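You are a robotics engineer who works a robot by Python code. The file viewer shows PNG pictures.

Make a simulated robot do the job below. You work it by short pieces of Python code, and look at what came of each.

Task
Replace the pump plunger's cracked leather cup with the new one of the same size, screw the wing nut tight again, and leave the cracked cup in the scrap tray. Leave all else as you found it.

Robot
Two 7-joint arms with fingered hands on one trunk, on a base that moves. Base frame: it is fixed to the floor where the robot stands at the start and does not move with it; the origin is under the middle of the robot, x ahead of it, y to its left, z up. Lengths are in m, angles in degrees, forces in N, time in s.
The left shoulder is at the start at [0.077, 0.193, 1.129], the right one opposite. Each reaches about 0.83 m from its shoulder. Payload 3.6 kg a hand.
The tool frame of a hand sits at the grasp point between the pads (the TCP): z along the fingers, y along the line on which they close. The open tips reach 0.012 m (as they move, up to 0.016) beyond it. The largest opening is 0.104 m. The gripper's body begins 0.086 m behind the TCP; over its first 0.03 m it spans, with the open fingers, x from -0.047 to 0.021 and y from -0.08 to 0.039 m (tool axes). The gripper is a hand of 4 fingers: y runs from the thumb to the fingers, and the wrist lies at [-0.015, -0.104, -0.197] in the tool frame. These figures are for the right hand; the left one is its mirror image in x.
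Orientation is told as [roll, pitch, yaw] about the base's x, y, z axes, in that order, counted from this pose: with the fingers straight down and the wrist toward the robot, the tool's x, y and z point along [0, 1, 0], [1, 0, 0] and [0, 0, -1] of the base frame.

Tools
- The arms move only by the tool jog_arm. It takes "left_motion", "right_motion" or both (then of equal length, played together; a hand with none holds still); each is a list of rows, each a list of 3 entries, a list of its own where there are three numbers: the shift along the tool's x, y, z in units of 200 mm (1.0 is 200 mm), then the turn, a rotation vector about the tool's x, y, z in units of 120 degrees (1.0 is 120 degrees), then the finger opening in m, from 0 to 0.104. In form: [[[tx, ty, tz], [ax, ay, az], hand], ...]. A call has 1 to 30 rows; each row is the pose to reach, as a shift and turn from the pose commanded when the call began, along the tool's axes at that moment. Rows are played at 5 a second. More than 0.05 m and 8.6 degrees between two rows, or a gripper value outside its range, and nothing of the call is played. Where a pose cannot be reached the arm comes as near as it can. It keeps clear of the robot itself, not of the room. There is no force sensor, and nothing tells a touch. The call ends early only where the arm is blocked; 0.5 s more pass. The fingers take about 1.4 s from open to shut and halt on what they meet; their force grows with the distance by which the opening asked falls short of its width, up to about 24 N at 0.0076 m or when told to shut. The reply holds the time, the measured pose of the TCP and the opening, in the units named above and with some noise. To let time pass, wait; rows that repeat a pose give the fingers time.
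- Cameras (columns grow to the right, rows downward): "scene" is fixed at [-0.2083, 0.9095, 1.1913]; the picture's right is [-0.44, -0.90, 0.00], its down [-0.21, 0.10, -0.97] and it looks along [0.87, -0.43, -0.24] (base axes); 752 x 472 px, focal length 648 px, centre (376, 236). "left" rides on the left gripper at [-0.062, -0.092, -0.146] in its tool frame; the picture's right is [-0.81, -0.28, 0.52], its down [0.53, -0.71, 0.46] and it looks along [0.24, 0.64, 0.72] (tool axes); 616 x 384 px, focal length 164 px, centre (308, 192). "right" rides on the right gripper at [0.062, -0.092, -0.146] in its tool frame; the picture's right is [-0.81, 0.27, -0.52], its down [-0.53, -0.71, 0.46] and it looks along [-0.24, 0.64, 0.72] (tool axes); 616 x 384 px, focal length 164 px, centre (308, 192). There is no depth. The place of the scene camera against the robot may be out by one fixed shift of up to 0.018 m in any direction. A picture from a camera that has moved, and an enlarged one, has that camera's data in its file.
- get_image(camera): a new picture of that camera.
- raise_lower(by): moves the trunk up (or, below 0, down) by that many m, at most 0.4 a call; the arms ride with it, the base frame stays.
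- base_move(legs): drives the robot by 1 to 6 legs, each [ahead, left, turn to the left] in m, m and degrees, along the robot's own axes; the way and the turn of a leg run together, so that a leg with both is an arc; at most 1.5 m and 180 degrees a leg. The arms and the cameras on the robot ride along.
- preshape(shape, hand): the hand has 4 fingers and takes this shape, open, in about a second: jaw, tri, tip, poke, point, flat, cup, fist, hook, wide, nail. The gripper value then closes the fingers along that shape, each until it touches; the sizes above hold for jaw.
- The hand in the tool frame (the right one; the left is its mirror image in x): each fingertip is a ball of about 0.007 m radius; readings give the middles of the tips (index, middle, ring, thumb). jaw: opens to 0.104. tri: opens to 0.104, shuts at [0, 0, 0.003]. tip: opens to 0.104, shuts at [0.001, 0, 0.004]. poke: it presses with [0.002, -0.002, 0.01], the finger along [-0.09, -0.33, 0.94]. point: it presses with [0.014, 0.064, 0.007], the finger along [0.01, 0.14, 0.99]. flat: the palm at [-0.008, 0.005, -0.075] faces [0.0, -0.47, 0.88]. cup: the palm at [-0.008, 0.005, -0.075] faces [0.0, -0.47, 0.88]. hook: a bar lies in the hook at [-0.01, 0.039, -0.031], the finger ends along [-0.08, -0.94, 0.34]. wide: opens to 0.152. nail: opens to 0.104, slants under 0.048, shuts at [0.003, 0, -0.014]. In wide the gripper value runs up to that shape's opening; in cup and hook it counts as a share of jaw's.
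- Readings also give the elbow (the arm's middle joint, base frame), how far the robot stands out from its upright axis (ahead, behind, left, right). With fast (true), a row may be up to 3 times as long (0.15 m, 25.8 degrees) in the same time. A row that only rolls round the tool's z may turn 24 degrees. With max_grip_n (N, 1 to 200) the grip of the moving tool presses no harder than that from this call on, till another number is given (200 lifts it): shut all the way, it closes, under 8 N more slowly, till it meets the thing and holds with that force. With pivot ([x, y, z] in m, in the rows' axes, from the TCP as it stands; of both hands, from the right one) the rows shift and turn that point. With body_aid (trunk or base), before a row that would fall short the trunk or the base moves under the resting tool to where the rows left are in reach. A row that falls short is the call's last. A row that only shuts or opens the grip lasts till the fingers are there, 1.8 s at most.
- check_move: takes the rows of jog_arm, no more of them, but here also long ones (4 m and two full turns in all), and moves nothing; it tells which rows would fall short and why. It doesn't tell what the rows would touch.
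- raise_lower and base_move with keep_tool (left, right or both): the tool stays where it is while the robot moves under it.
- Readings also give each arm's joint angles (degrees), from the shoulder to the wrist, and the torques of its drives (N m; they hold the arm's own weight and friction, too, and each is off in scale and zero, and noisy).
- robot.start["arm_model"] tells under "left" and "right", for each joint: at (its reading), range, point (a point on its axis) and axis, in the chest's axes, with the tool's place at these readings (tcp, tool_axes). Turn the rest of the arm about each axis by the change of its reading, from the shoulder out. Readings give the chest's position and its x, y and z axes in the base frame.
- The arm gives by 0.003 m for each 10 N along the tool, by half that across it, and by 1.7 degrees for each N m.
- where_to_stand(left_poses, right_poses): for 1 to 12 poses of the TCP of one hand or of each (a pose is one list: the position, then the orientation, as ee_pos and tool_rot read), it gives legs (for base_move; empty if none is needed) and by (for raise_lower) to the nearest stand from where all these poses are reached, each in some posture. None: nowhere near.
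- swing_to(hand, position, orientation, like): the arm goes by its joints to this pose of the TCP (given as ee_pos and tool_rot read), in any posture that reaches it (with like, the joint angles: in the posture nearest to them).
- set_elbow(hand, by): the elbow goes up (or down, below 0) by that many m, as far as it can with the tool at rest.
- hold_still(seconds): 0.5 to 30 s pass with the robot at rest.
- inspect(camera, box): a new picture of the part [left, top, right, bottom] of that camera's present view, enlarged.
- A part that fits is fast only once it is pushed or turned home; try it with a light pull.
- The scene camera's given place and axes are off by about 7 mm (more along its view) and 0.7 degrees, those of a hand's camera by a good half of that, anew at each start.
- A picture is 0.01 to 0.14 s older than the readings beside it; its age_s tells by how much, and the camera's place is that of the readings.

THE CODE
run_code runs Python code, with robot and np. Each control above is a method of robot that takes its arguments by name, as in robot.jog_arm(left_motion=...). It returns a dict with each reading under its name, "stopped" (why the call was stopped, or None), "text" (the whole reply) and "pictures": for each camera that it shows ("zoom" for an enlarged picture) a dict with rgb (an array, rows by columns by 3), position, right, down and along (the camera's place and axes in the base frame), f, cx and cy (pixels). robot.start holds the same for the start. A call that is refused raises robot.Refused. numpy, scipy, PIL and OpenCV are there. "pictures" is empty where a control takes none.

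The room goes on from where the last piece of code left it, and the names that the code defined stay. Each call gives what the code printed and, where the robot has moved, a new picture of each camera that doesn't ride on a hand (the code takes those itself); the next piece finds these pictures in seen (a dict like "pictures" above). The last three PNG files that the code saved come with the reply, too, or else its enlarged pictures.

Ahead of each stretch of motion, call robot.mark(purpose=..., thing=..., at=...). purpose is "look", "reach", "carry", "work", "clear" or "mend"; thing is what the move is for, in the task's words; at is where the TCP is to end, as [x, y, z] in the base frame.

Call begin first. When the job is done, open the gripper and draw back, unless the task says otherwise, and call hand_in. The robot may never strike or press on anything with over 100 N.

Request:
begin()

```text
The code runs in /workdir/runs/start0.
time_s: 0.0
left_ee_pos: [0.318, 0.392, 1.0395]
left_tool_rot: [0.0, 0.0, 0.0]
left_grip_width: 0.1037
left_shape: jaw
left_fingertips: [[-0.0062, 0.0574, 0.0026], [0.0107, 0.0584, 0.0041], [0.0278, 0.0601, -0.0002], [0.0004, -0.0591, 0.0022]]
left_joint angles: [-7.0, 64.7, 80.3, 136.9, 88.5, -97.4, 22.1]
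left_joint torques: [1.72, 9.76, 4.8, -0.6, -0.24, 0.59, -0.01]
left_elbow: [0.015, 0.4855, 1.0401]
right_ee_pos: [0.3528, 0.0393, 1.1204]
right_tool_rot: [0.0, 0.0, 0.0]
right_grip_width: 0.1034
right_shape: jaw
right_fingertips: [[0.0057, 0.0584, 0.003], [-0.0112, 0.0592, 0.0042], [-0.028, 0.0592, 0.0006], [0.0002, -0.0587, 0.0017]]
right_joint angles: [142.1, 12.4, -66.3, 123.7, -92.3, 115.2, -72.4]
right_joint torques: [10.1, 1.3, 5.86, -3.22, -0.4, 0.32, -0.03]
right_elbow: [0.3575, -0.233, 1.2537]
trunk travel left (down, up): [-0.362, 0.174]
robot x, y, heading: [-0.0005, 0.0019, -0.1]
stands out: [0.439, 0.27, 0.551, 0.306]
chest position: [0.0607, 0.0001, 1.1389]
chest axes: [[0.8578, 0.0, -0.514], [0.0, 1.0, 0.0], [0.514, 0.0, 0.8578]]
at 0 s; pictures: scene
```

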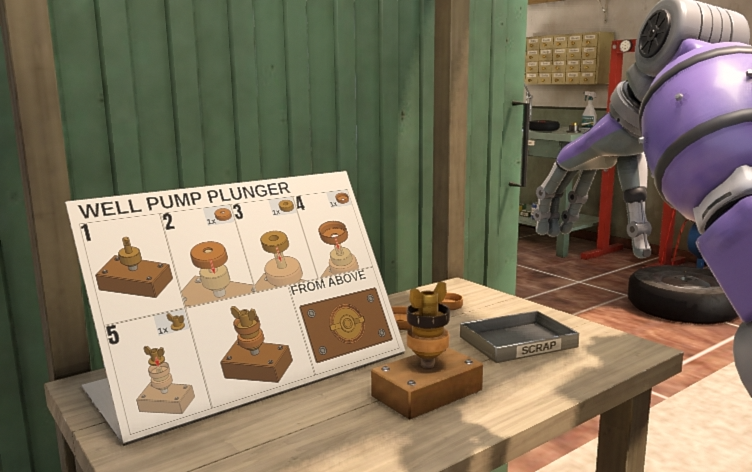

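```python
from PIL import Image
def save(p,name):
    Image.fromarray(np.asarray(p['rgb']).astype(np.uint8)).save(name)
r=robot.inspect(camera='scene',box=[360,260,500,420]); save(r['pictures']['zoom'],'a.png'); print(r['text'], {k:v for k,v in r['pictures']['zoom'].items() if k!='rgb'})
r=robot.inspect(camera='scene',box=[60,160,250,330]); save(r['pictures']['zoom'],'b.png')
r=robot.inspect(camera='scene',box=[220,160,410,330]); save(r['pictures']['zoom'],'c.png')
print(robot.start.keys()); print(robot.start['arm_model'])
```

```text
2.95 times; it has an f, cx and cy of its own {'position': array([-0.2083,  0.9095,  1.1913]), 'right': array([-0.4408, -0.8976,  0.    ]), 'down': array([-0.2138,  0.105 , -0.9712]), 'along': array([ 0.8717, -0.4282, -0.2382]), 'f': 1912.8, 'cx': 216.7, 'cy': -70.8, 'age_s': 0.062}
dict_keys(['stopped', 'text', 'time_s', 'left_ee_pos', 'left_tool_rot', 'left_grip_width', 'left_shape', 'left_fingertips', 'left_joint angles', 'left_joint torques', 'left_elbow', 'right_ee_pos', 'right_tool_rot', 'right_grip_width', 'right_shape', 'right_fingertips', 'right_joint angles', 'right_joint torques', 'right_elbow', 'trunk travel left (down, up)', 'robot x, y, heading', 'stands out', 'chest position', 'chest axes', 'pictures', 'arm_model'])
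{'left': {'at': [-6.96, 64.7, 80.26, 136.93, 88.55, -97.36, 22.07], 'range': [[-66.0, 170.0], [-23.0, 147.0], [-147.0, 147.0], [2.0, 144.0], [-164.0, 164.0], [-115.0, 115.0], [-172.0, 172.0]], 'point': [[0.02, 0.1246, 0.0], [0.02, 0.1926, 0.0], [0.0151, 0.2772, -0.0397], [0.0119, 0.487, -0.1072], [0.0376, 0.4796, -0.0143], [0.0819, 0.4066, 0.162], [0.1329, 0.4066, 0.1413]], 'axis': [[0.0, -1.0, 0.0], [0.9926, 0.0, -0.1212], [0.0518, -0.9041, 0.4242], [0.9598, -0.0723, -0.2713], [-0.2263, 0.3727, -0.8999], [-0.1418, -0.9267, -0.3481], [-0.9267, 0.0007, 0.3757]], 'slides': [False, False, False, False, False, False, False], 'tcp': [0.2729, 0.3915, 0.0465], 'tool_axes': [[0.0007, 1.0, -0.0001], [0.8578, -0.0005, 0.514], [0.514, -0.0004, -0.8578]]}, 'right': {'at': [142.14, 12.38, -66.33, 123.7, -92.29, 115.16, -72.4], 'range': [[-66.0, 170.0], [-23.0, 147.0], [-147.0, 147.0], [2.0, 144.0], [-164.0, 164.0], [-115.0, 115.0], [-172.0, 172.0]], 'point': [[0.02, -0.1246, 0.0], [0.02, -0.1926, 0.0], [0.0761, -0.2127, 0.0722], [0.2013, -0.2334, 0.2523], [0.167, -0.1446, 0.2688], [0.0698, 0.0244, 0.2505], [0.1208, 0.0244, 0.2298]], 'axis': [[0.0, -1.0, 0.0], [0.7895, 0.0, -0.6138], [0.5995, -0.2145, 0.7711], [-0.7759, -0.3922, 0.4941], [-0.4961, 0.8632, -0.0938], [-0.3584, -0.302, -0.8834], [0.9267, -0.0008, -0.3757]], 'slides': [False, False, False, False, False, False, False], 'tcp': [0.2608, 0.0393, 0.135], 'tool_axes': [[0.0009, 1.0, 0.0001], [0.8578, -0.0008, 0.514], [0.514, -0.0004, -0.8578]]}}
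at 0 s; pictures: a.png, b.png, c.png
```

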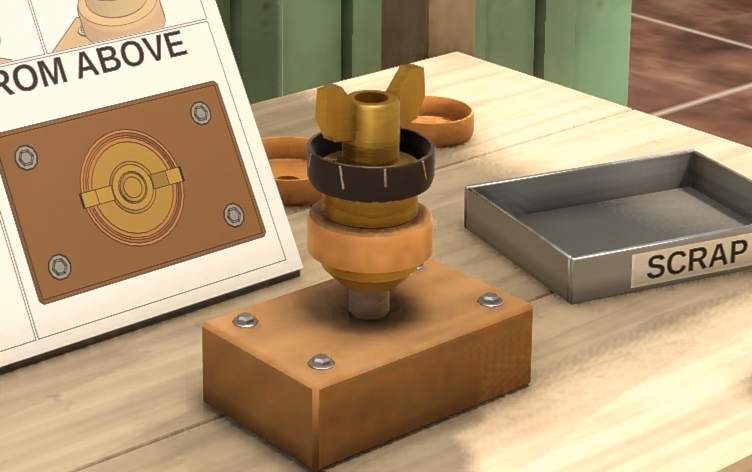

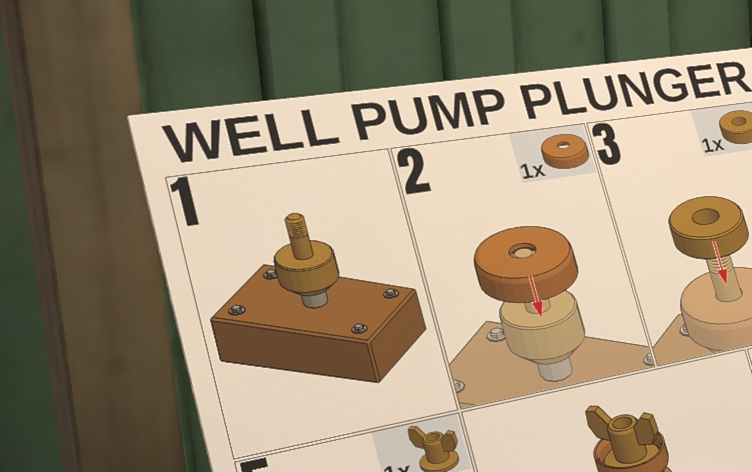

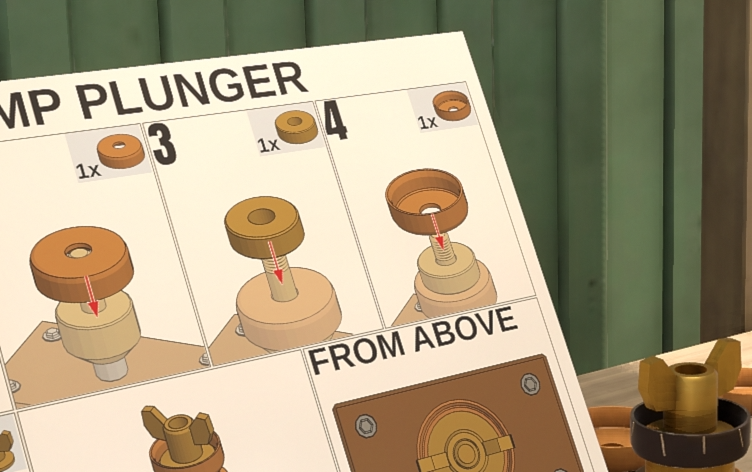

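```python
r=robot.inspect(camera='scene',box=[90,280,310,440]); save(r['pictures']['zoom'],'a.png')
r=robot.get_image(camera='left'); save(r['pictures']['left'],'b.png'); L0=r['pictures']['left']
r=robot.get_image(camera='right'); save(r['pictures']['right'],'c.png'); R0=r['pictures']['right']
for p in (L0,R0): print({k:v for k,v in p.items() if k!='rgb'})
```

```text
{'position': array([0.226 , 0.3297, 1.1851]), 'right': array([-0.2763, -0.8095, -0.518 ]), 'down': array([-0.7119,  0.5345, -0.4556]), 'along': array([ 0.6457,  0.2429, -0.724 ]), 'f': 164.1, 'cx': 308.0, 'cy': 192.0, 'age_s': 0.033}
{'position': array([0.2611, 0.1017, 1.2671]), 'right': array([ 0.2735, -0.8105,  0.518 ]), 'down': array([-0.7127, -0.5324, -0.4568]), 'along': array([ 0.646 , -0.2443, -0.7232]), 'f': 164.1, 'cx': 308.0, 'cy': 192.0, 'age_s': 0.041}
at 0 s; pictures: a.png, b.png, c.png
```

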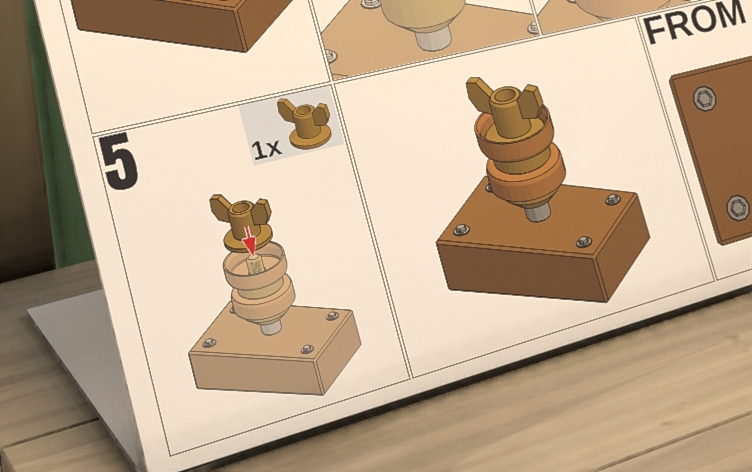

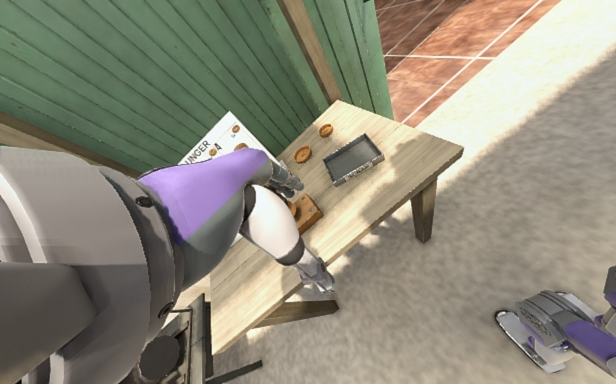

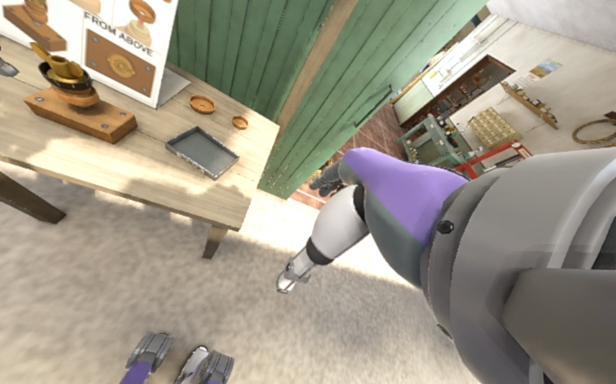

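```python
r=robot.inspect(camera='scene',box=[370,275,495,354]); save(r['pictures']['zoom'],'a.png'); Z1=r['pictures']['zoom']; print(r['text'])
r=robot.inspect(camera='scene',box=[365,340,490,419]); save(r['pictures']['zoom'],'b.png'); Z2=r['pictures']['zoom']
r=robot.inspect(camera='scene',box=[455,295,585,375]); save(r['pictures']['zoom'],'c.png'); Z3=r['pictures']['zoom']
for p in (Z1,Z2,Z3): print({k:v for k,v in p.items() if k!='rgb'})
```

```text
5.97 times; it has an f, cx and cy of its own
{'position': array([-0.2083,  0.9095,  1.1913]), 'right': array([-0.4408, -0.8976,  0.    ]), 'down': array([-0.2138,  0.105 , -0.9712]), 'along': array([ 0.8717, -0.4282, -0.2382]), 'f': 3874.0, 'cx': 38.4, 'cy': -233.0, 'age_s': 0.062}
{'position': array([-0.2083,  0.9095,  1.1913]), 'right': array([-0.4408, -0.8976,  0.    ]), 'down': array([-0.2138,  0.105 , -0.9712]), 'along': array([ 0.8717, -0.4282, -0.2382]), 'f': 3874.0, 'cx': 68.3, 'cy': -621.4, 'age_s': 0.062}
{'position': array([-0.2083,  0.9095,  1.1913]), 'right': array([-0.4408, -0.8976,  0.    ]), 'down': array([-0.2138,  0.105 , -0.9712]), 'along': array([ 0.8717, -0.4282, -0.2382]), 'f': 3750.8, 'cx': -457.0, 'cy': -336.7, 'age_s': 0.062}
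at 0 s; pictures: a.png, b.png, c.png
```

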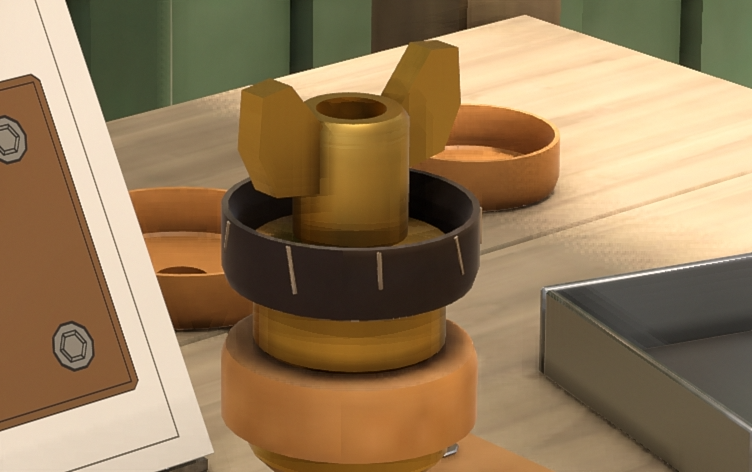

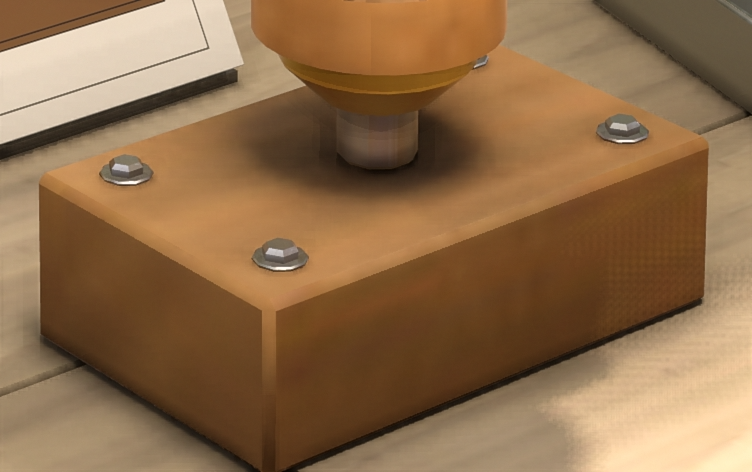

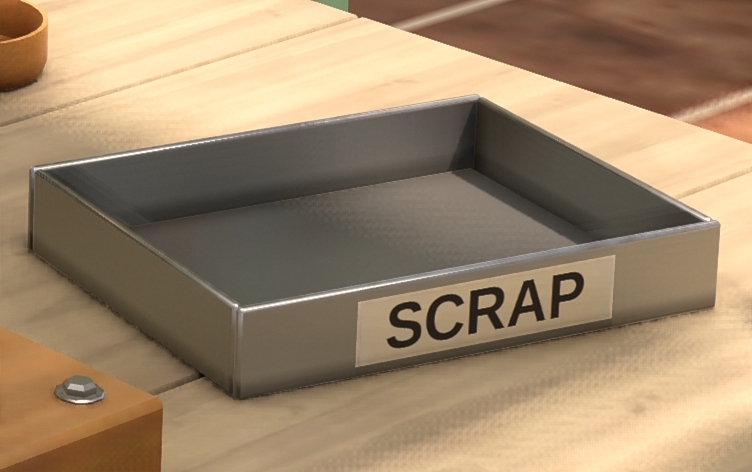

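```python
r=robot.inspect(camera='right',box=[10,30,150,150]); save(r['pictures']['zoom'],'a.png'); RZ1=r['pictures']['zoom']; print(r['text'])
r=robot.inspect(camera='right',box=[150,80,290,190]); save(r['pictures']['zoom'],'b.png'); RZ2=r['pictures']['zoom']
r=robot.inspect(camera='left',box=[275,110,405,245]); save(r['pictures']['zoom'],'c.png'); LZ1=r['pictures']['zoom']
for p in (RZ1,RZ2,LZ1): print({k:v for k,v in p.items() if k!='rgb'}, p['rgb'].shape)
```

```text
3.20 times; it has an f, cx and cy of its own
{'position': array([0.2611, 0.1017, 1.2671]), 'right': array([ 0.2735, -0.8105,  0.518 ]), 'down': array([-0.7127, -0.5324, -0.4568]), 'along': array([ 0.646 , -0.2443, -0.7232]), 'f': 525.2, 'cx': 985.6, 'cy': 518.4, 'age_s': 0.041} (384, 616, 3)
{'position': array([0.2611, 0.1017, 1.2671]), 'right': array([ 0.2735, -0.8105,  0.518 ]), 'down': array([-0.7127, -0.5324, -0.4568]), 'along': array([ 0.646 , -0.2443, -0.7232]), 'f': 572.9, 'cx': 615.2, 'cy': 391.0, 'age_s': 0.041} (384, 616, 3)
{'position': array([0.226 , 0.3297, 1.1851]), 'right': array([-0.2763, -0.8095, -0.518 ]), 'down': array([-0.7119,  0.5345, -0.4556]), 'along': array([ 0.6457,  0.2429, -0.724 ]), 'f': 466.8, 'cx': 217.0, 'cy': 233.2, 'age_s': 0.033} (384, 616, 3)
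at 0 s; pictures: a.png, b.png, c.png
```

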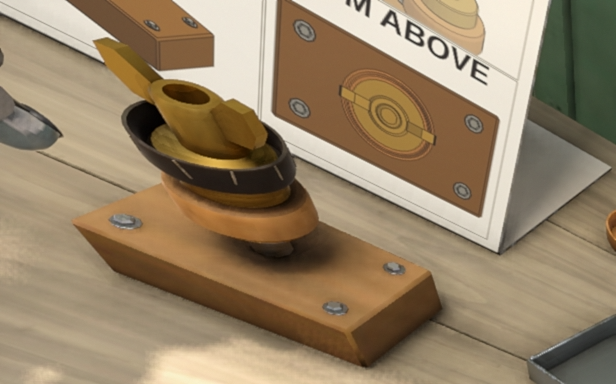

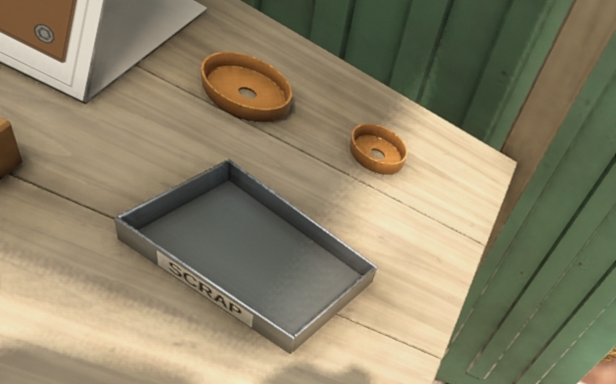

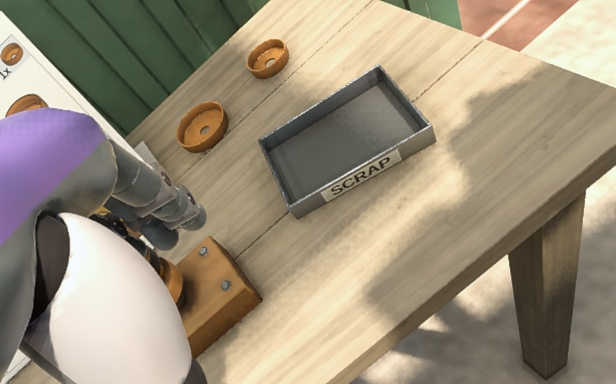

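```python
def ray(p,u,v):
    d=np.array(p['along'])+np.array(p['right'])*(u-p['cx'])/p['f']+np.array(p['down'])*(v-p['cy'])/p['f']
    return np.array(p['position']),d/np.linalg.norm(d)
def tri(*obs):
    A=np.zeros((3,3));b=np.zeros(3);rs=[]
    for p,u,v in obs:
        o,d=ray(p,u,v);M=np.eye(3)-np.outer(d,d);A+=M;b+=M@o;rs.append((o,M))
    X=np.linalg.solve(A,b)
    return X,[round(float(np.linalg.norm(M@(X-o))),4) for o,M in rs]
def proj(p,X):
    d=np.array(X)-np.array(p['position']);z=d@p['along']
    return np.stack([p['cx']+p['f']*(d@p['right'])/z,p['cy']+p['f']*(d@p['down'])/z],-1)
def onz(p,u,v,z):
    o,d=ray(p,u,v);return o+d*(z-o[2])/d[2]
np.set_printoptions(precision=4,suppress=True,linewidth=160)
print('tray')
for o in [((Z3,240,308),(RZ2,117,219),(LZ1,288,206)),((Z3,718,222),(RZ2,293,339),(LZ1,432,124)),((Z3,477,96),(RZ2,375,267),(LZ1,380,67)),((Z3,35,168),(RZ2,228,161),(LZ1,259,140))]:
    print(tri(*o), tri(*o[1:]))
print('bolts')
print(tri((Z2,280,250),(RZ1,124,220)))
print(tri((Z2,622,125),(RZ1,335,308),(LZ1,225,285)),tri((RZ1,335,308),(LZ1,225,285)))
print(tri((RZ1,394,268),(LZ1,203,251)))
print('nut top',tri((Z1,353,108),(RZ1,186,93)))
print('wing tips',tri((Z1,265,86),(RZ1,108,42)),tri((Z1,433,45),(RZ1,243,118)))
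print('cups hole',tri((Z1,183,272),(RZ2,247,92),(LZ1,204,130)),tri((RZ2,247,92),(LZ1,204,130)),tri((RZ2,377,153),(LZ1,270,61)))
```

```text
tray
(array([0.5232, 0.3662, 0.815 ]), [0.018, 0.0086, 0.0095]) (array([0.5319, 0.3716, 0.8165]), [0.0003, 0.0003])
(array([0.5124, 0.2172, 0.8139]), [0.0172, 0.0083, 0.009]) (array([0.517 , 0.2211, 0.8207]), [0.0004, 0.0004])
(array([0.6181, 0.2107, 0.8142]), [0.0173, 0.0097, 0.008]) (array([0.6292, 0.2147, 0.8135]), [0.0012, 0.0012])
(array([0.6284, 0.358 , 0.816 ]), [0.0185, 0.0091, 0.0097]) (array([0.6401, 0.364 , 0.816 ]), [0.0002, 0.0002])
bolts
(array([0.4482, 0.5472, 0.8308]), [0.0139, 0.0139])
(array([0.4695, 0.4519, 0.8331]), [0.0178, 0.0089, 0.0092]) (array([0.4791, 0.4595, 0.8324]), [0.0, 0.0])
(array([0.5314, 0.4698, 0.8321]), [0.0004, 0.0004])
nut top (array([0.4839, 0.5019, 0.9308]), [0.0139, 0.0139])
wing tips (array([0.4792, 0.5259, 0.9404]), [0.0133, 0.0133]) (array([0.4883, 0.4771, 0.9375]), [0.0108, 0.0108])
cups hole (array([0.7309, 0.4148, 0.7964]), [0.0198, 0.0105, 0.0106]) (array([0.7528, 0.4254, 0.7896]), [0.0001, 0.0001]) (array([0.7852, 0.3003, 0.7932]), [0.0001, 0.0001])
at 0 s; pictures: none, as the robot has not moved
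```

```python
r=robot.inspect(camera='right',box=[170,80,272,144]); save(r['pictures']['zoom'],'a.png'); RZ3=r['pictures']['zoom']; print(r['text'])
r=robot.inspect(camera='left',box=[268,112,370,176]); save(r['pictures']['zoom'],'b.png'); LZ2=r['pictures']['zoom']
r=robot.inspect(camera='right',box=[10,38,122,118]); save(r['pictures']['zoom'],'c.png'); RZ4=r['pictures']['zoom']
```

```text
6.00 times; it has an f, cx and cy of its own
at 0 s; pictures: a.png, b.png, c.png
```

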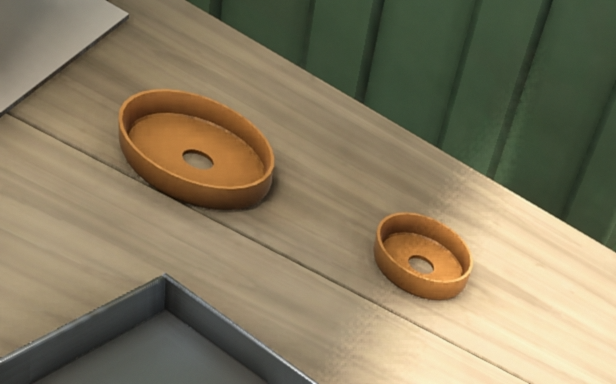

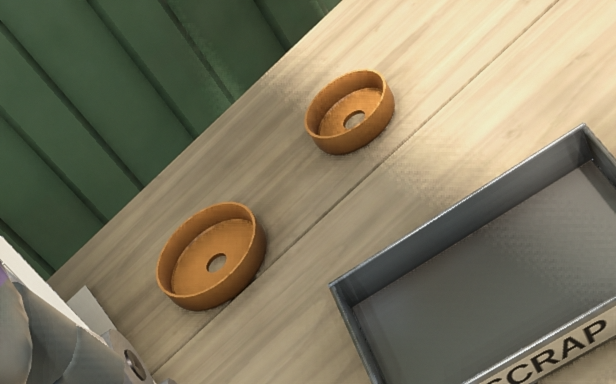

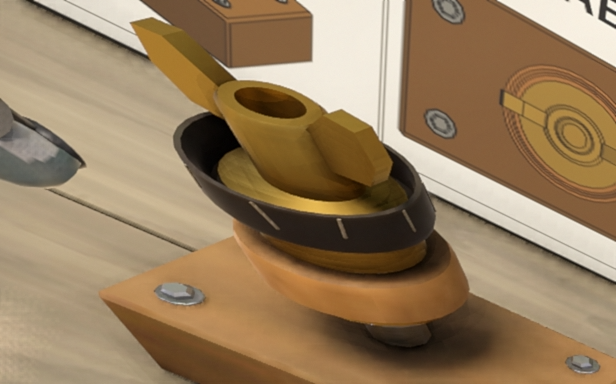

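```python
from scipy.spatial.transform import Rotation as Rot
from PIL import ImageDraw
R0m=np.array([[0,1,0],[1,0,0],[0,0,-1.]]).T
def rotm(rpy): return Rot.from_euler('xyz',rpy,degrees=True).as_matrix()@R0m
def tips(rd,h='left'):
    return np.array(rd[h+'_ee_pos'])+np.array(rd[h+'_fingertips'])@rotm(rd[h+'_tool_rot']).T
def draw(p,pts,name,rad=None,lines=()):
    im=Image.fromarray(np.asarray(p['rgb']).astype(np.uint8));d=ImageDraw.Draw(im)
    for X in pts:
        u,v=proj(p,X); z=(np.array(X)-p['position'])@p['along']
        d.line([u-4,v,u+4,v],fill=(255,0,0));d.line([u,v-4,u,v+4],fill=(255,0,0))
        if rad:
            a=np.linspace(0,2*np.pi,40); dd=np.array(X)-p['position'];dd/=np.linalg.norm(dd)
            e1=np.cross(dd,[0,0,1.]);e1/=np.linalg.norm(e1);e2=np.cross(dd,e1)
            uv=proj(p,np.array(X)+rad*(np.outer(np.cos(a),e1)+np.outer(np.sin(a),e2)))
            d.line([tuple(x) for x in uv],fill=(0,255,0))
    for Ls in lines:
        d.line([tuple(x) for x in proj(p,Ls)],fill=(0,255,255))
    im.save(name)
T=tips(robot.start);print(T)
r=robot.inspect(camera='scene',box=[520,170,680,270]); ZF=r['pictures']['zoom']; draw(ZF,T,'a.png',0.007)
r=robot.inspect(camera='left',box=[230,160,400,310]); LZF=r['pictures']['zoom']; draw(LZF,T,'b.png',0.007)
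r=robot.inspect(camera='right',box=[0,30,102,94]); RZF=r['pictures']['zoom']; draw(RZF,T,'c.png',0.007)
```

```text
[[0.3754 0.3858 1.0369]
 [0.3764 0.4027 1.0354]
 [0.3781 0.4198 1.0397]
 [0.2589 0.3924 1.0373]]
at 0 s; pictures: a.png, b.png, c.png
```

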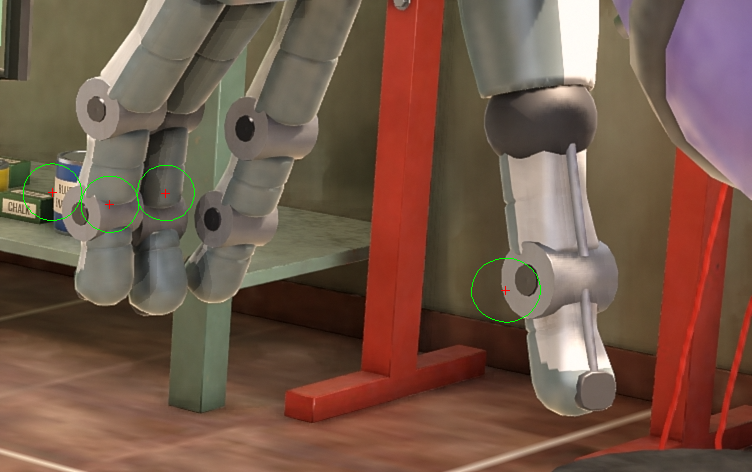

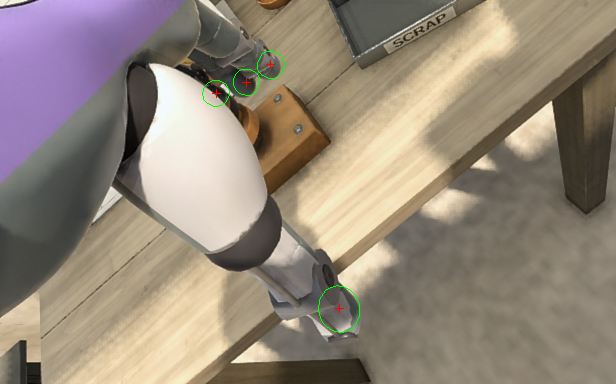

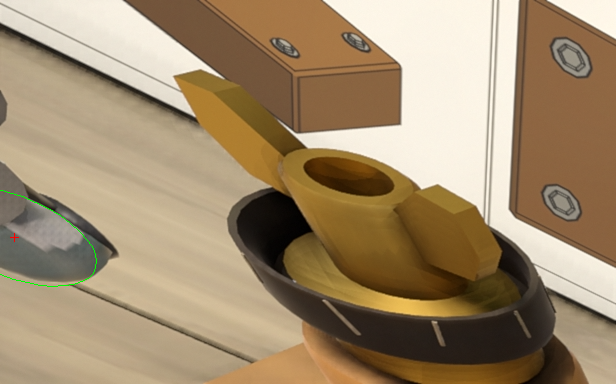

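```python
from scipy.optimize import least_squares
# corrections: c = (dpos in camera axes, rotvec in camera axes)
def corr(p,c):
    Rc=np.array([p['right'],p['down'],p['along']]).T
    U,_,Vt=np.linalg.svd(Rc);Rc=U@Vt
    Rn=Rc@Rot.from_rotvec(c[3:6]).as_matrix()
    q=dict(p);q['position']=np.array(p['position'])+Rc@c[:3];q['right'],q['down'],q['along']=Rn.T
    return q
OBS={ # name: list of (cam,pic,u,v)
't1':[('s',Z3,240,308),('r',RZ2,117,219),('l',LZ1,288,206)],
't2':[('s',Z3,718,222),('r',RZ2,293,339),('l',LZ1,432,124)],
't3':[('s',Z3,477,96),('r',RZ2,375,267),('l',LZ2,585,125)],
't4':[('s',Z3,35,168),('r',RZ3,166,276),('l',LZ2,330,286)],
'bA':[('s',Z2,280,246),('r',RZ4,177,290)],
'bB':[('s',Z2,622,120),('r',RZ1,335,307),('l',LZF,298,128)],
'bD':[('r',RZ4,582,362),('l',LZF,277,98)],
'nut':[('s',Z1,352,108),('r',RZF,349,176)],
'w1':[('s',Z1,265,86),('r',RZF,200,76)],
'w2':[('s',Z1,433,44),('r',RZF,445,200)],
'hL':[('s',Z1,183,275),('r',RZ3,198,159),('l',LZ2,217,263)],
'hS':[('r',RZ3,421,264),('l',LZ2,355,120)],
'tc':[('s',Z1,526,15),('r',RZ2,517,161)],
}
KN=[('s',ZF,214,275,T[0],2),('s',ZF,158,287,T[1],2),('s',ZF,103,277,T[2],2),('s',ZF,565,383,T[3],3),
    ('l',LZF,270,65,T[0],1.5),('l',LZF,339,311,T[3],2)]
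def bundle(OBS,KN,extra=None):
    names=list(OBS);X0=np.array([tri(*[(p,u,v) for c,p,u,v in OBS[n]])[0] for n in names])
    def res(x):
        C={'s':x[0:6],'l':x[6:12],'r':x[12:18]};X=x[18:].reshape(-1,3);out=[]
        for n,Xn in zip(names,X):
            for c,p,u,v in OBS[n]:
                q=corr(p,C[c]);z=np.linalg.norm(Xn-q['position']);o,d=ray(q,u,v)
                out+=list(np.cross(d,Xn-o)/(0.0004+0.0006*z))
        for c,p,u,v,Xn,s in KN:
            q=corr(p,C[c]);o,d=ray(q,u,v);out+=list(np.cross(d,Xn-o)/(0.001*s))
        out+=list(x[0:3]/0.012)+list(x[3:6]/np.radians(0.5))
        for k in (6,12): out+=list(x[k:k+3]/0.003)+list(x[k+3:k+6]/np.radians(0.3))
        D=dict(zip(names,X))
        for a,b in [('t1','t2'),('t1','t3'),('t1','t4'),('bA','bB'),('bB','bD'),('w1','w2'),('hL','hS')]: out.append((D[a][2]-D[b][2])/0.0005)
        if extra: out+=extra(D,C)
        return np.array(out)
    s=least_squares(res,np.r_[np.zeros(18),X0.ravel()],x_scale=0.01)
    x=s.x;cov=np.linalg.inv(s.jac.T@s.jac);sd=np.sqrt(np.diag(cov))
    C={'s':x[0:6],'l':x[6:12],'r':x[12:18]};D=dict(zip(names,x[18:].reshape(-1,3)))
    print('cost',s.cost,len(s.fun))
    for k in C: print(k,C[k][:3],np.degrees(C[k][3:]))
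    for i,n in enumerate(names): print(n,D[n],sd[18+3*i:21+3*i])
    return C,D
C,D=bundle(OBS,KN)
def fitc(p,pts,z):
    P=np.array([onz(p,u,v,z)[:2] for u,v in pts]);A=np.c_[2*P,np.ones(len(P))];s=np.linalg.lstsq(A,(P**2).sum(1),rcond=None)[0]
    return s[:2],2*np.sqrt(s[2]+s[:2]@s[:2])
```

```text
cost 8.92997396067096 139
s [-0.0081 -0.0174  0.0006] [ 0.3918 -0.3174  0.4134]
l [ 0.0008  0.001  -0.0003] [0.3472 0.0462 0.1609]
r [-0.0007 -0.0013  0.0005] [-0.0052 -0.2877 -0.2139]
t1 [0.524  0.3684 0.8266] [0.0026 0.0015 0.0027]
t2 [0.5119 0.2214 0.8268] [0.0025 0.0018 0.0027]
t3 [0.6175 0.2149 0.8266] [0.0034 0.002  0.0028]
t4 [0.6291 0.3612 0.8264] [0.0034 0.0017 0.0027]
bA [0.4525 0.5513 0.844 ] [0.0023 0.002  0.0024]
bB [0.4716 0.4528 0.844 ] [0.0022 0.0015 0.0024]
bD [0.5224 0.4635 0.8439] [0.0026 0.0017 0.0025]
nut [0.4875 0.5071 0.9423] [0.0023 0.0018 0.0018]
w1 [0.4828 0.5315 0.952 ] [0.0023 0.0019 0.0017]
w2 [0.4919 0.4836 0.9519] [0.0023 0.0017 0.0017]
hL [0.7333 0.4176 0.8046] [0.0046 0.0021 0.0034]
hS [0.768  0.2982 0.8046] [0.0049 0.0021 0.0034]
tc [0.9097 0.186  0.8031] [0.0074 0.0028 0.0044]
at 0 s; pictures: none, as the robot has not moved
```

```python
cs=lambda p:corr(p,C['s']); cl=lambda p:corr(p,C['l']); cr=lambda p:corr(p,C['r'])
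AX=D['nut'][:2].copy()
def height(p,u,v,xy,rad):
    # z of a point on the near side (rad>0) of a vertical cylinder about xy, seen at row v near the centre column
    o,d=ray(p,u,v);h=np.linalg.norm(d[:2]);dist=np.linalg.norm(xy-o[:2])-rad
    return o[2]+d[2]/h*dist
def width(p,u1,u2,v,X):
    z=(np.array(X)-p['position'])@p['along'];return (u2-u1)*z/p['f']*np.cos(np.arctan(((u1+u2)/2-p['cx'])/p['f']))
z1=cs(Z1);z2=cs(Z2)
for n,a,b,v,z in [('crack',222,481,215,.92),('barrel',293,409,200,.92),('hole',317,387,108,.94),('spacer',253,445,330,.9),('lowcup',222,477,390,.88)]:
    print(n,width(z1,a,b,v,[*AX,z]))
for n,v,rad in [('nut top near',123,.0125),('barrel foot',247,.0125),('crack rim near',249,.028),('crack rim far',167,-.028),('crack bottom near',320,.026),('spacer bottom',372,.0208),('lowcup bottom',464,.0275)]:
    print(n,height(z1,351,v,AX,rad))
print('block corners',[onz(z2,u,v,0.840) for u,v in [(268,306),(708,141),(40,178)]])
c1=onz(z2,708,141,.840); print('table z',height(z2,704,302,c1[:2],0))
for nm,p,pts in [('L r',cr(RZ3),[(120,112),(135,93),(165,89),(210,98),(255,126),(274,163),(262,187),(225,191),(170,176),(132,144)]),
 ('S r',cr(RZ3),[(376,232),(388,215),(410,213),(445,225),(468,250),(470,272),(445,285),(410,275),(385,254)]),
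 ('L l',cl(LZ2),[(157,272),(170,237),(200,210),(232,202),(254,216),(252,248),(225,282),(185,299),(163,292)]),
 ('S l',cl(LZ2),[(304,123),(316,96),(345,75),(372,70),(386,84),(377,112),(345,135),(315,138)])]:
    print(nm,fitc(p,pts,0.8185))
print('crack',fitc(cr(RZF),[(228,222),(245,195),(275,188),(500,235),(535,275),(535,305),(480,323),(400,317),(310,290),(250,256)],0.922))
print('small cup in scene: top far',height(z1,480,104,D['hS'][:2],-.028),'rim near',height(z1,480,164,D['hS'][:2],.028),'bottom',height(z1,485,211,D['hS'][:2],.026))
S0=cs(robot.start['pictures']['scene'])
print('table corners',[onz(S0,u,v,0.802) for u,v in [(683,352),(457,278),(45,383),(450,456)]])
print('card bottom',[onz(S0,u,v,0.802) for u,v in [(124,445),(404,353)]])
print('card top R',tri((S0,346,171),(cl(L0),231,111)))
```

```text
crack 0.056100626988909115
barrel 0.025126409730287593
hole 0.015078775755273735
spacer 0.0418190207766423
lowcup 0.055844140369306246
nut top near 0.9428810487629783
barrel foot 0.9149358631652953
crack rim near 0.9202618015715265
crack rim far 0.9188651279815981
crack bottom near 0.9035912630678394
spacer bottom 0.8897117084983169
lowcup bottom 0.8715031163669578
block corners [array([0.4361, 0.5629, 0.84  ]), array([0.4613, 0.4368, 0.84  ]), array([0.5119, 0.5784, 0.84  ])]
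table z 0.8007418050347063
L r (array([0.7331, 0.4166]), np.float64(0.07499653538903724))
S r (array([0.7674, 0.298 ]), np.float64(0.05637794914899498))
L l (array([0.7329, 0.4176]), np.float64(0.07516291285686033))
S l (array([0.7671, 0.2988]), np.float64(0.05640875206066854))
crack (array([0.4865, 0.5046]), np.float64(0.05533514857373898))
small cup in scene: top far 0.8192219962297389 rim near 0.8186904575847143 bottom 0.8030017053410285
table corners [array([0.426 , 0.0915, 0.802 ]), array([0.909 , 0.1877, 0.802 ]), array([0.7538, 0.9688, 0.802 ]), array([0.3453, 0.5612, 0.802 ])]
card bottom [array([0.5336, 0.8851, 0.802 ]), array([0.6165, 0.473 , 0.802 ])]
card top R (array([0.7676, 0.499 , 1.0651]), [0.0017, 0.0017])
at 0 s; pictures: none, as the robot has not moved
```

```python
AM=robot.start['arm_model']['left']
Q0=np.array(AM['at']);RNG=np.array(AM['range']);PT=np.array(AM['point']);AXS=np.array(AM['axis']);AXS/=np.linalg.norm(AXS,axis=1)[:,None]
def orth(M):
    U,_,V=np.linalg.svd(M);return U@V
TA=orth(np.array(AM['tool_axes']).T)
def rod(a,t):
    K=np.array([[0,-a[2],a[1]],[a[2],0,-a[0]],[-a[1],a[0],0]]);return np.eye(3)+np.sin(t)*K+(1-np.cos(t))*K@K
CH=(np.array(robot.start['chest position']),orth(np.array(robot.start['chest axes']).T))
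def fk(q,ch=None,full=False):
    ch=ch or CH;R=ch[1].copy();t=ch[0].copy();P=[];A=[]
    for i in range(7):
        P.append(R@PT[i]+t);A.append(R@AXS[i])
        Ri=rod(AXS[i],np.radians(q[i]-Q0[i]));t=R@(PT[i]-Ri@PT[i])+t;R=R@Ri
    p=R@np.array(AM['tcp'])+t
    return (p,R@TA,np.array(P),np.array(A)) if full else (p,R@TA)
def ik(p,Rm,q0,ch=None,it=80,center=0.0):
    q=np.array(q0,float)
    for k in range(it):
        pp,RR,P,A=fk(q,ch,True);e=np.r_[p-pp,0.25*Rot.from_matrix(Rm@RR.T).as_rotvec()]
        if np.linalg.norm(e)<1e-4 and (k>10 or not center):break
        J=np.r_[np.cross(A,pp-P).T,0.25*A.T]
        w=np.ones(7)
        for _ in range(3):
            Jw=J*w;Jp=Jw.T@np.linalg.inv(Jw@Jw.T+1e-4*np.eye(6));dq=Jp@e
            if center and k<=10:
                m=(q-RNG.mean(1))/(np.ptp(RNG,axis=1)/2);dq+=(np.eye(7)-Jp@Jw)@(-center*m**5*w)
            bad=((q>=RNG[:,1]-1e-6)&(dq>0))|((q<=RNG[:,0]+1e-6)&(dq<0))
            if not bad.any():break
            w[bad]=0
        dq=np.degrees(dq);dq*=min(1,12/max(1e-9,abs(dq).max()));q=np.clip(q+dq,RNG[:,0],RNG[:,1])
    return q,np.linalg.norm(e)
print(fk(Q0))
pn=np.array([*AX,0.937])
qs,e=ik(pn,rotm([0,0,11]),Q0,center=.1);print(qs,e)
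for sg in (1,-1):
    q=qs.copy()
    for y in range(11,11+sg*260,sg*15):
        q,e=ik(pn,rotm([0,0,y]),q,center=.1);print(y,np.round(q),round(e,4),fk(q,None,True)[2][3])
        if e>.01:break
wp=lambda u,v,off=0:(lambda o,d,n:(lambda X:(round(float((X[:2]-AX)@wd),4),round(float(X[2]),4)))(o+d*((np.r_[AX,0]+off*n-o)@n)/(d@n)))(*ray(z1,u,v),np.r_[-wd[1],wd[0],0])
wd=np.array([np.cos(np.radians(100.8)),np.sin(np.radians(100.8))])
print([wp(u,v,.004) for u,v in [(264,96),(288,84),(318,120),(318,196),(279,197),(260,156)]])
print([wp(u,v,-.004) for u,v in [(242,88),(239,148),(255,188)]])
print([wp(u,v,.004) for u,v in [(458,44),(461,105),(447,148),(437,49)]])
```

```text
(array([0.3187, 0.3916, 1.0385]), array([[ 0.0005,  1.    , -0.    ],
       [ 1.    , -0.0005, -0.0004],
       [-0.0004,  0.    , -1.    ]]))
[-12.4935  86.3352  46.9714  99.1723  75.7108 -58.739   20.5374] 1.8561003326337808e-06
11 [-11.  86.  46.  99.  76. -59.  20.] 0.0 [0.0932 0.5054 1.1152]
26 [-10.  88.  44. 103.  65. -64.  43.] 0.0 [0.0994 0.5053 1.1212]
41 [-10.  92.  41. 105.  59. -71.  63.] 0.0 [0.1144 0.5039 1.137 ]
56 [-11.  98.  38. 105.  58. -77.  82.] 0.0 [0.1369 0.4989 1.1603]
71 [-12. 106.  35. 102.  62. -82.  99.] 0.0 [0.1646 0.4883 1.1861]
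86 [-15. 113.  33.  97.  69. -86. 112.] 0.0 [0.1939 0.4727 1.2082]
101 [-18. 120.  32.  90.  78. -89. 124.] 0.0 [0.2222 0.4544 1.223 ]
116 [-21. 126.  30.  82.  88. -92. 133.] 0.0 [0.2481 0.4357 1.2297]
131 [-25. 131.  29.  72.  98. -96. 140.] 0.0 [0.2711 0.4183 1.2287]
146 [ -30.  135.   29.   62.  108. -100.  146.] 0.0 [0.2913 0.403  1.2203]
161 [ -35.  138.   29.   49.  117. -105.  152.] 0.0001 [0.309  0.3903 1.2043]
176 [ -42.  141.   30.   35.  125. -111.  157.] 0.0001 [0.3249 0.379  1.1788]
191 [ -47.  147.    4.   19.  157. -115.  159.] 0.0038 [0.3412 0.3609 1.1534]
206 [ -46.  144.    4.   20.  164. -115.  172.] 0.0134 [0.333  0.3725 1.1568]
11 [-11.  86.  46.  99.  76. -59.  20.] 0.0 [0.0932 0.5054 1.1152]
-4 [ -9.  87.  44.  93.  90. -57.  -4.] 0.0 [0.0963 0.5054 1.1177]
-19 [ -9.  90.  40.  85. 107. -57. -28.] 0.0 [0.1086 0.5046 1.1308]
-34 [-13.  96.  39.  76. 124. -61. -52.] 0.0 [0.1307 0.5008 1.151 ]
-49 [-23. 103.  43.  66. 137. -69. -73.] 0.0 [0.1613 0.4927 1.1638]
-64 [-34. 109.  51.  54. 143. -81. -90.] 0.0001 [0.1968 0.4805 1.1643]
-79 [ -44.  116.   58.   41.  144.  -94. -106.] 0.0 [0.2362 0.4617 1.1564]
-94 [ -53.  127.   66.   21.  139. -109. -123.] 0.0 [0.2858 0.4269 1.1398]
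-109 [ -51.  130.   59.   21.  140. -113. -137.] 0.0179 [0.2958 0.4174 1.1431]
[(0.028, 0.9515), (0.0214, 0.9529), (0.013, 0.9431), (0.0128, 0.926), (0.0237, 0.9282), (0.029, 0.9385)]
[(0.0274, 0.9511), (0.0281, 0.9379), (0.0237, 0.9279)]
[(-0.0273, 0.9522), (-0.0285, 0.938), (-0.0245, 0.9289), (-0.0211, 0.9523)]
at 0 s; pictures: none, as the robot has not moved
```

```python
import json
CMD={'p':np.array([0.318,0.392,1.0395]),'R':rotm([0,0,0]),'g':0.104}
def Ry(y): return rotm([0,0,y])
def mkrows(poses):
    rows=[]
    for p,Rm,g in poses:
        t=CMD['R'].T@(np.array(p)-CMD['p'])/0.2
        a=Rot.from_matrix(CMD['R'].T@Rm).as_rotvec(degrees=True)/120
        rows.append([[float(x) for x in t],[float(x) for x in a],float(g)])
    return rows
def show(r):
    print('t',r['time_s'],'stopped',r['stopped'],'| pos',r['left_ee_pos'],'rot',r['left_tool_rot'],'w',r['left_grip_width'],'| cmd',CMD['p'])
    print('  tips',r['left_fingertips']);print('  q',r['left_joint angles'],'tq',r['left_joint torques'])
LAST=robot.start
def play(poses,**kw):
    global LAST
    r=robot.jog_arm(left_motion=mkrows(poses),**kw);LAST=r
    p,Rm,g=poses[-1];CMD.update(p=np.array(p,float),R=Rm,g=g);show(r)
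    if r['stopped']: print(r['text'])
    return r
def ease(n): 
    s=np.arange(1,n+1)/n;return 0.5*s+0.5*(1-np.cos(np.pi*s))/2
def seg(a,b,n,e=True):
    out=[];rv=Rot.from_matrix(a[1].T@b[1]).as_rotvec()
    for s in (ease(n) if e else np.arange(1,n+1)/n):
        out.append((np.array(a[0])+s*(np.array(b[0])-np.array(a[0])),a[1]@Rot.from_rotvec(rv*s).as_matrix(),a[2]+s*(b[2]-a[2])))
    return out
def cur(): return (CMD['p'].copy(),CMD['R'].copy(),CMD['g'])
def circ(xy,z,r,n=48):
    a=np.linspace(0,2*np.pi,n);return np.c_[xy[0]+r*np.cos(a),xy[1]+r*np.sin(a),np.full(n,z)]
r=robot.get_image(camera='left');print(r.keys(),r['text'])
P=[(np.r_[AX,0.975],Ry(11),.05),(np.r_[AX,0.937],Ry(11),.05),(np.r_[AX,0.937],Ry(71),.05),(np.r_[AX,0.937],Ry(131),.05),(np.r_[AX,0.937],Ry(41),.05),(np.r_[AX,0.937],Ry(-49),.05)]
print(robot.check_move(left_motion=mkrows(P))['text'])
P=[(np.r_[0.57,0.29,0.83],Ry(0),.05),(np.r_[D['hS'][:2],0.90],Ry(0),.05),(np.r_[D['hS'][:2],0.815],Ry(0),.05)]
print(robot.check_move(left_motion=mkrows(P))['text'])
```

```text
dict_keys(['stopped', 'text', 'taken', 'pictures']) taken
every row is in reach
left fingertips at the last pose, as now bent (base frame): [[0.521, 0.459, 0.933], [0.535, 0.469, 0.932], [0.548, 0.479, 0.936], [0.449, 0.551, 0.934]]
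left hand would fall short: row 2, 3 (row 2: joint 2 at its end (1 is at the shoulder); short by 0.025 m and 0.0 degrees; the last pose is in reach with the trunk moved by -0.05 m; with body_aid the robot looks for a place from which the rows are in reach)
left fingertips at the last pose, as now bent (base frame): [[0.826, 0.291, 0.811], [0.827, 0.308, 0.81], [0.828, 0.325, 0.814], [0.709, 0.297, 0.812]]
at 0 s; pictures: scene
```

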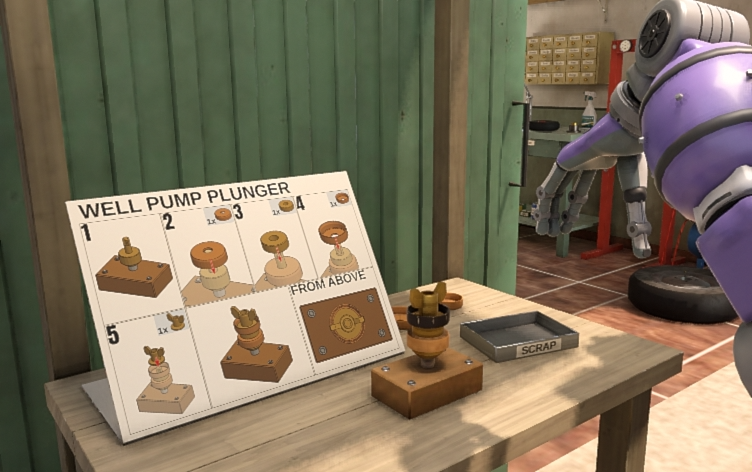

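```python
poses=[[[*map(float,AX),0.937],[0,0,y]] for y in (-49,11,131)]+[[[*map(float,AX),0.99],[0,0,11]],[[0.57,0.29,0.82],[0,0,0]],[[0.7674,0.2984,0.812],[0,0,0]],[[0.7674,0.2984,0.87],[0,0,0]]]
for form in (poses,[a+b for a,b in poses]):
    try:
        print(robot.where_to_stand(left_poses=form)['text']);break
    except Exception as e: print(e)
print('wheels',onz(cr(R0),160,335,0.1),onz(cr(R0),200,348,0.1),onz(cl(L0),500,315,0.05))
for dx,dy,dz in [(0,0,0),(0.06,0,0),(0.08,0,0),(0.08,0.05,0),(0.08,0.1,0),(0.1,0.08,0),(0,0,-.08)]:
    ch=(CH[0]+[dx,dy,dz],CH[1]);print('stand',dx,dy,dz)
    q,e=ik(np.array([.7674,.2984,.812]),Ry(0),Q0,ch,center=.1);print('  cup',np.round(q),round(e,4))
    qs,e=ik(pn,Ry(11),Q0,ch,center=.1)
    for ys in (range(11,-80,-15),range(11,195,15)):
        q=qs.copy()
        for y in ys:
            q,e=ik(pn,Ry(y),q,ch,center=.1)
            if y in(-49,-79,131,191):print('  ',y,np.round(q),round(e,4))
```

```text
a pose must be a list of 6 entries
legs: [[0.15, 0.0, 0.0]]
by: 0.0
wheels [0.0948 0.1201 0.1   ] [ 0.0939 -0.0657  0.1   ] [0.0848 0.1238 0.05  ]
stand 0 0 0
  cup [-66. 147.  76.  44.  87. -34.  19.] 0.0272
   -49 [-23. 103.  43.  66. 137. -69. -73.] 0.0
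   -79 [ -44.  116.   58.   41.  144.  -94. -106.] 0.0
   131 [-25. 131.  29.  72.  98. -96. 140.] 0.0
   191 [ -47.  147.    4.   19.  157. -115.  159.] 0.0038
stand 0.06 0 0
  cup [-54. 144.  50.  59.  95. -27.  30.] 0.0001
   -49 [ -2.  86.  38.  80. 119. -77. -64.] 0.0
   -79 [ -19.  103.   37.   63.  141.  -88. -101.] 0.0001
   131 [-13. 121.  23.  90.  93. -98. 147.] 0.0
   191 [ -25.  136.    7.   57.  142. -102.  172.] 0.0001
stand 0.08 0 0
  cup [-50. 142.  46.  67.  87. -26.  40.] 0.0
   -49 [ -3.  81.  45.  84. 114. -81. -62.] 0.0
   -79 [-11.  98.  33.  68. 136. -89. -99.] 0.0001
   131 [  -9.  116.   23.   95.   90. -101.  149.] 0.0
   191 [-19. 136.   0.  64. 144. -98. 172.] 0.0001
stand 0.08 0.05 0
  cup [-50. 145.  48.  71.  78. -29.  53.] 0.0001
   -49 [ -5.  78.  47.  96. 110. -78. -52.] 0.0
   -79 [ -6.  94.  35.  82. 130. -85. -87.] 0.0
   131 [ -8. 123.  21. 102.  97. -98. 157.] 0.0
   191 [-16. 147. -10.  75. 157. -90. 172.] 0.0008
stand 0.08 0.1 0
  cup [-56. 147.  59.  72.  68. -38.  59.] 0.0
   -49 [ -7.  78.  47. 106. 108. -74. -43.] 0.0
   -79 [ -6.  92.  36.  93. 128. -81. -78.] 0.0
   131 [ -9. 130.  21. 106. 104. -94. 164.] 0.0001
   191 [-14. 147.  -8.  80. 158. -89. 172.] 0.0274
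stand 0.1 0.08 0
  cup [-49. 145.  48.  79.  67. -32.  65.] 0.0
   -49 [ -8.  73.  52. 106. 107. -79. -46.] 0.0
   -79 [ -5.  86.  41.  93. 123. -87. -78.] 0.0
   131 [ -5. 124.  19. 109. 100. -97. 163.] 0.0001
   191 [-11. 147. -12.  83. 157. -86. 172.] 0.0166
stand 0 0 -0.08
  cup [-61. 147.  82.  43.  86. -45.  15.] 0.0188
   -49 [-18. 104.  53.  63. 130. -80. -66.] 0.0
   -79 [ -36.  119.   63.   36.  138. -104. -101.] 0.0
   131 [ -16.  134.   27.   70.  101. -103.  134.] 0.0
   191 [ -31.  147.    1.   32.  153. -115.  161.] 0.0159
at 0 s; pictures: scene
```

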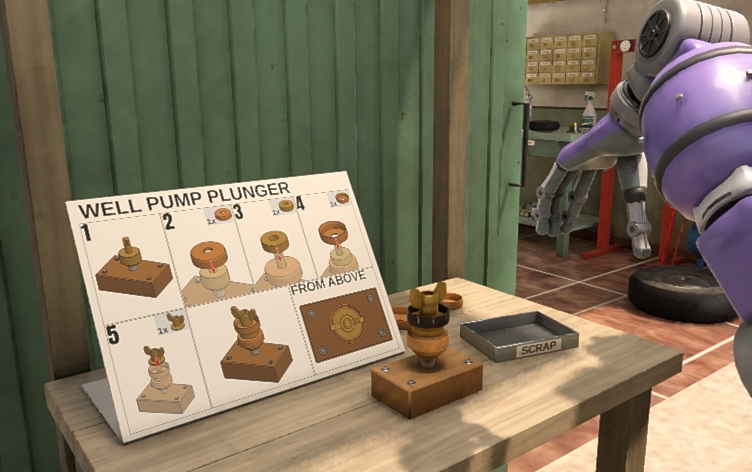

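```python
robot.mark(purpose='reach',thing='wing nut',at=[0.418,0.392,1.04])
r=robot.base_move(legs=[[0.10,0,0]]);print(r['text'])
r=robot.preshape(shape='tri',hand='left');print(r['text']);LAST=r
CH=(np.array(r['chest position']),orth(np.array(r['chest axes']).T))
print(fk(r['left_joint angles']))
r=robot.inspect(camera='left',box=[170,100,410,260]); LZ3=r['pictures']['zoom']; save(LZ3,'a.png')
r=robot.get_image(camera='right'); R1=r['pictures']['right']; save(R1,'b.png')
```

```text
time_s: 1.5
left_ee_pos: [0.4209, 0.3906, 1.039]
left_tool_rot: [-0.1, 0.1, -0.1]
left_grip_width: 0.1037
left_shape: jaw
left_fingertips: [[-0.0062, 0.0574, 0.0026], [0.0107, 0.0584, 0.0041], [0.0278, 0.0601, -0.0002], [0.0004, -0.0591, 0.0022]]
left_joint angles: [-7.0, 64.7, 80.3, 136.9, 88.5, -97.4, 22.1]
left_joint torques: [2.08, 10.12, 4.68, -0.62, -0.24, 0.59, 0.02]
left_elbow: [0.117, 0.4885, 1.0406]
right_ee_pos: [0.4532, 0.0383, 1.1213]
right_tool_rot: [-0.1, 0.0, -0.1]
right_grip_width: 0.1038
right_shape: jaw
right_fingertips: [[0.0057, 0.0584, 0.003], [-0.0112, 0.0592, 0.0042], [-0.028, 0.0592, 0.0006], [0.0002, -0.0587, 0.0017]]
right_joint angles: [142.1, 12.4, -66.3, 123.7, -92.3, 115.2, -72.4]
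right_joint torques: [9.87, 1.21, 5.8, -2.82, -0.39, 0.3, -0.08]
right_elbow: [0.4622, -0.2343, 1.2498]
trunk travel left (down, up): [-0.362, 0.174]
robot x, y, heading: [0.1002, -0.0033, -0.3]
stands out: [0.44, 0.27, 0.551, 0.306]
chest position: [0.162, 0.0002, 1.1393]
chest axes: [[0.8574, -0.0021, -0.5147], [0.0025, 1.0, 0.0], [0.5147, -0.0013, 0.8574]]
time_s: 2.4
left_ee_pos: [0.4205, 0.3906, 1.0394]
left_tool_rot: [-0.1, 0.0, -0.1]
left_grip_width: 0.1018
left_shape: tri
left_fingertips: [[-0.008, 0.0581, 0.0031], [0.009, 0.0588, 0.0043], [0.0252, -0.0068, -0.051], [0.0004, -0.0591, 0.0022]]
left_joint angles: [-7.0, 64.7, 80.3, 136.9, 88.5, -97.4, 22.1]
left_joint torques: [1.71, 9.97, 4.66, -0.57, -0.26, 0.6, 0.0]
left_elbow: [0.117, 0.4885, 1.0406]
right_ee_pos: [0.4527, 0.0383, 1.1216]
right_tool_rot: [-0.1, 0.0, -0.1]
right_grip_width: 0.1038
right_shape: jaw
right_fingertips: [[0.0057, 0.0584, 0.003], [-0.0112, 0.0592, 0.0042], [-0.028, 0.0592, 0.0006], [0.0002, -0.0587, 0.0017]]
right_joint angles: [142.1, 12.4, -66.3, 123.7, -92.3, 115.2, -72.4]
right_joint torques: [9.98, 1.47, 5.98, -2.96, -0.4, 0.3, -0.08]
right_elbow: [0.462, -0.2343, 1.2545]
trunk travel left (down, up): [-0.362, 0.174]
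robot x, y, heading: [0.1006, -0.0033, -0.3]
stands out: [0.439, 0.27, 0.551, 0.306]
chest position: [0.1615, 0.0002, 1.1394]
chest axes: [[0.8578, -0.0021, -0.514], [0.0024, 1.0, 0.0], [0.514, -0.0012, 0.8578]]
(array([0.4204, 0.3915, 1.039 ]), array([[ 0.0012,  1.    , -0.0004],
       [ 1.    , -0.0012, -0.0002],
       [-0.0002, -0.0004, -1.    ]]))
at 2 s; pictures: scene, a.png, b.png
```

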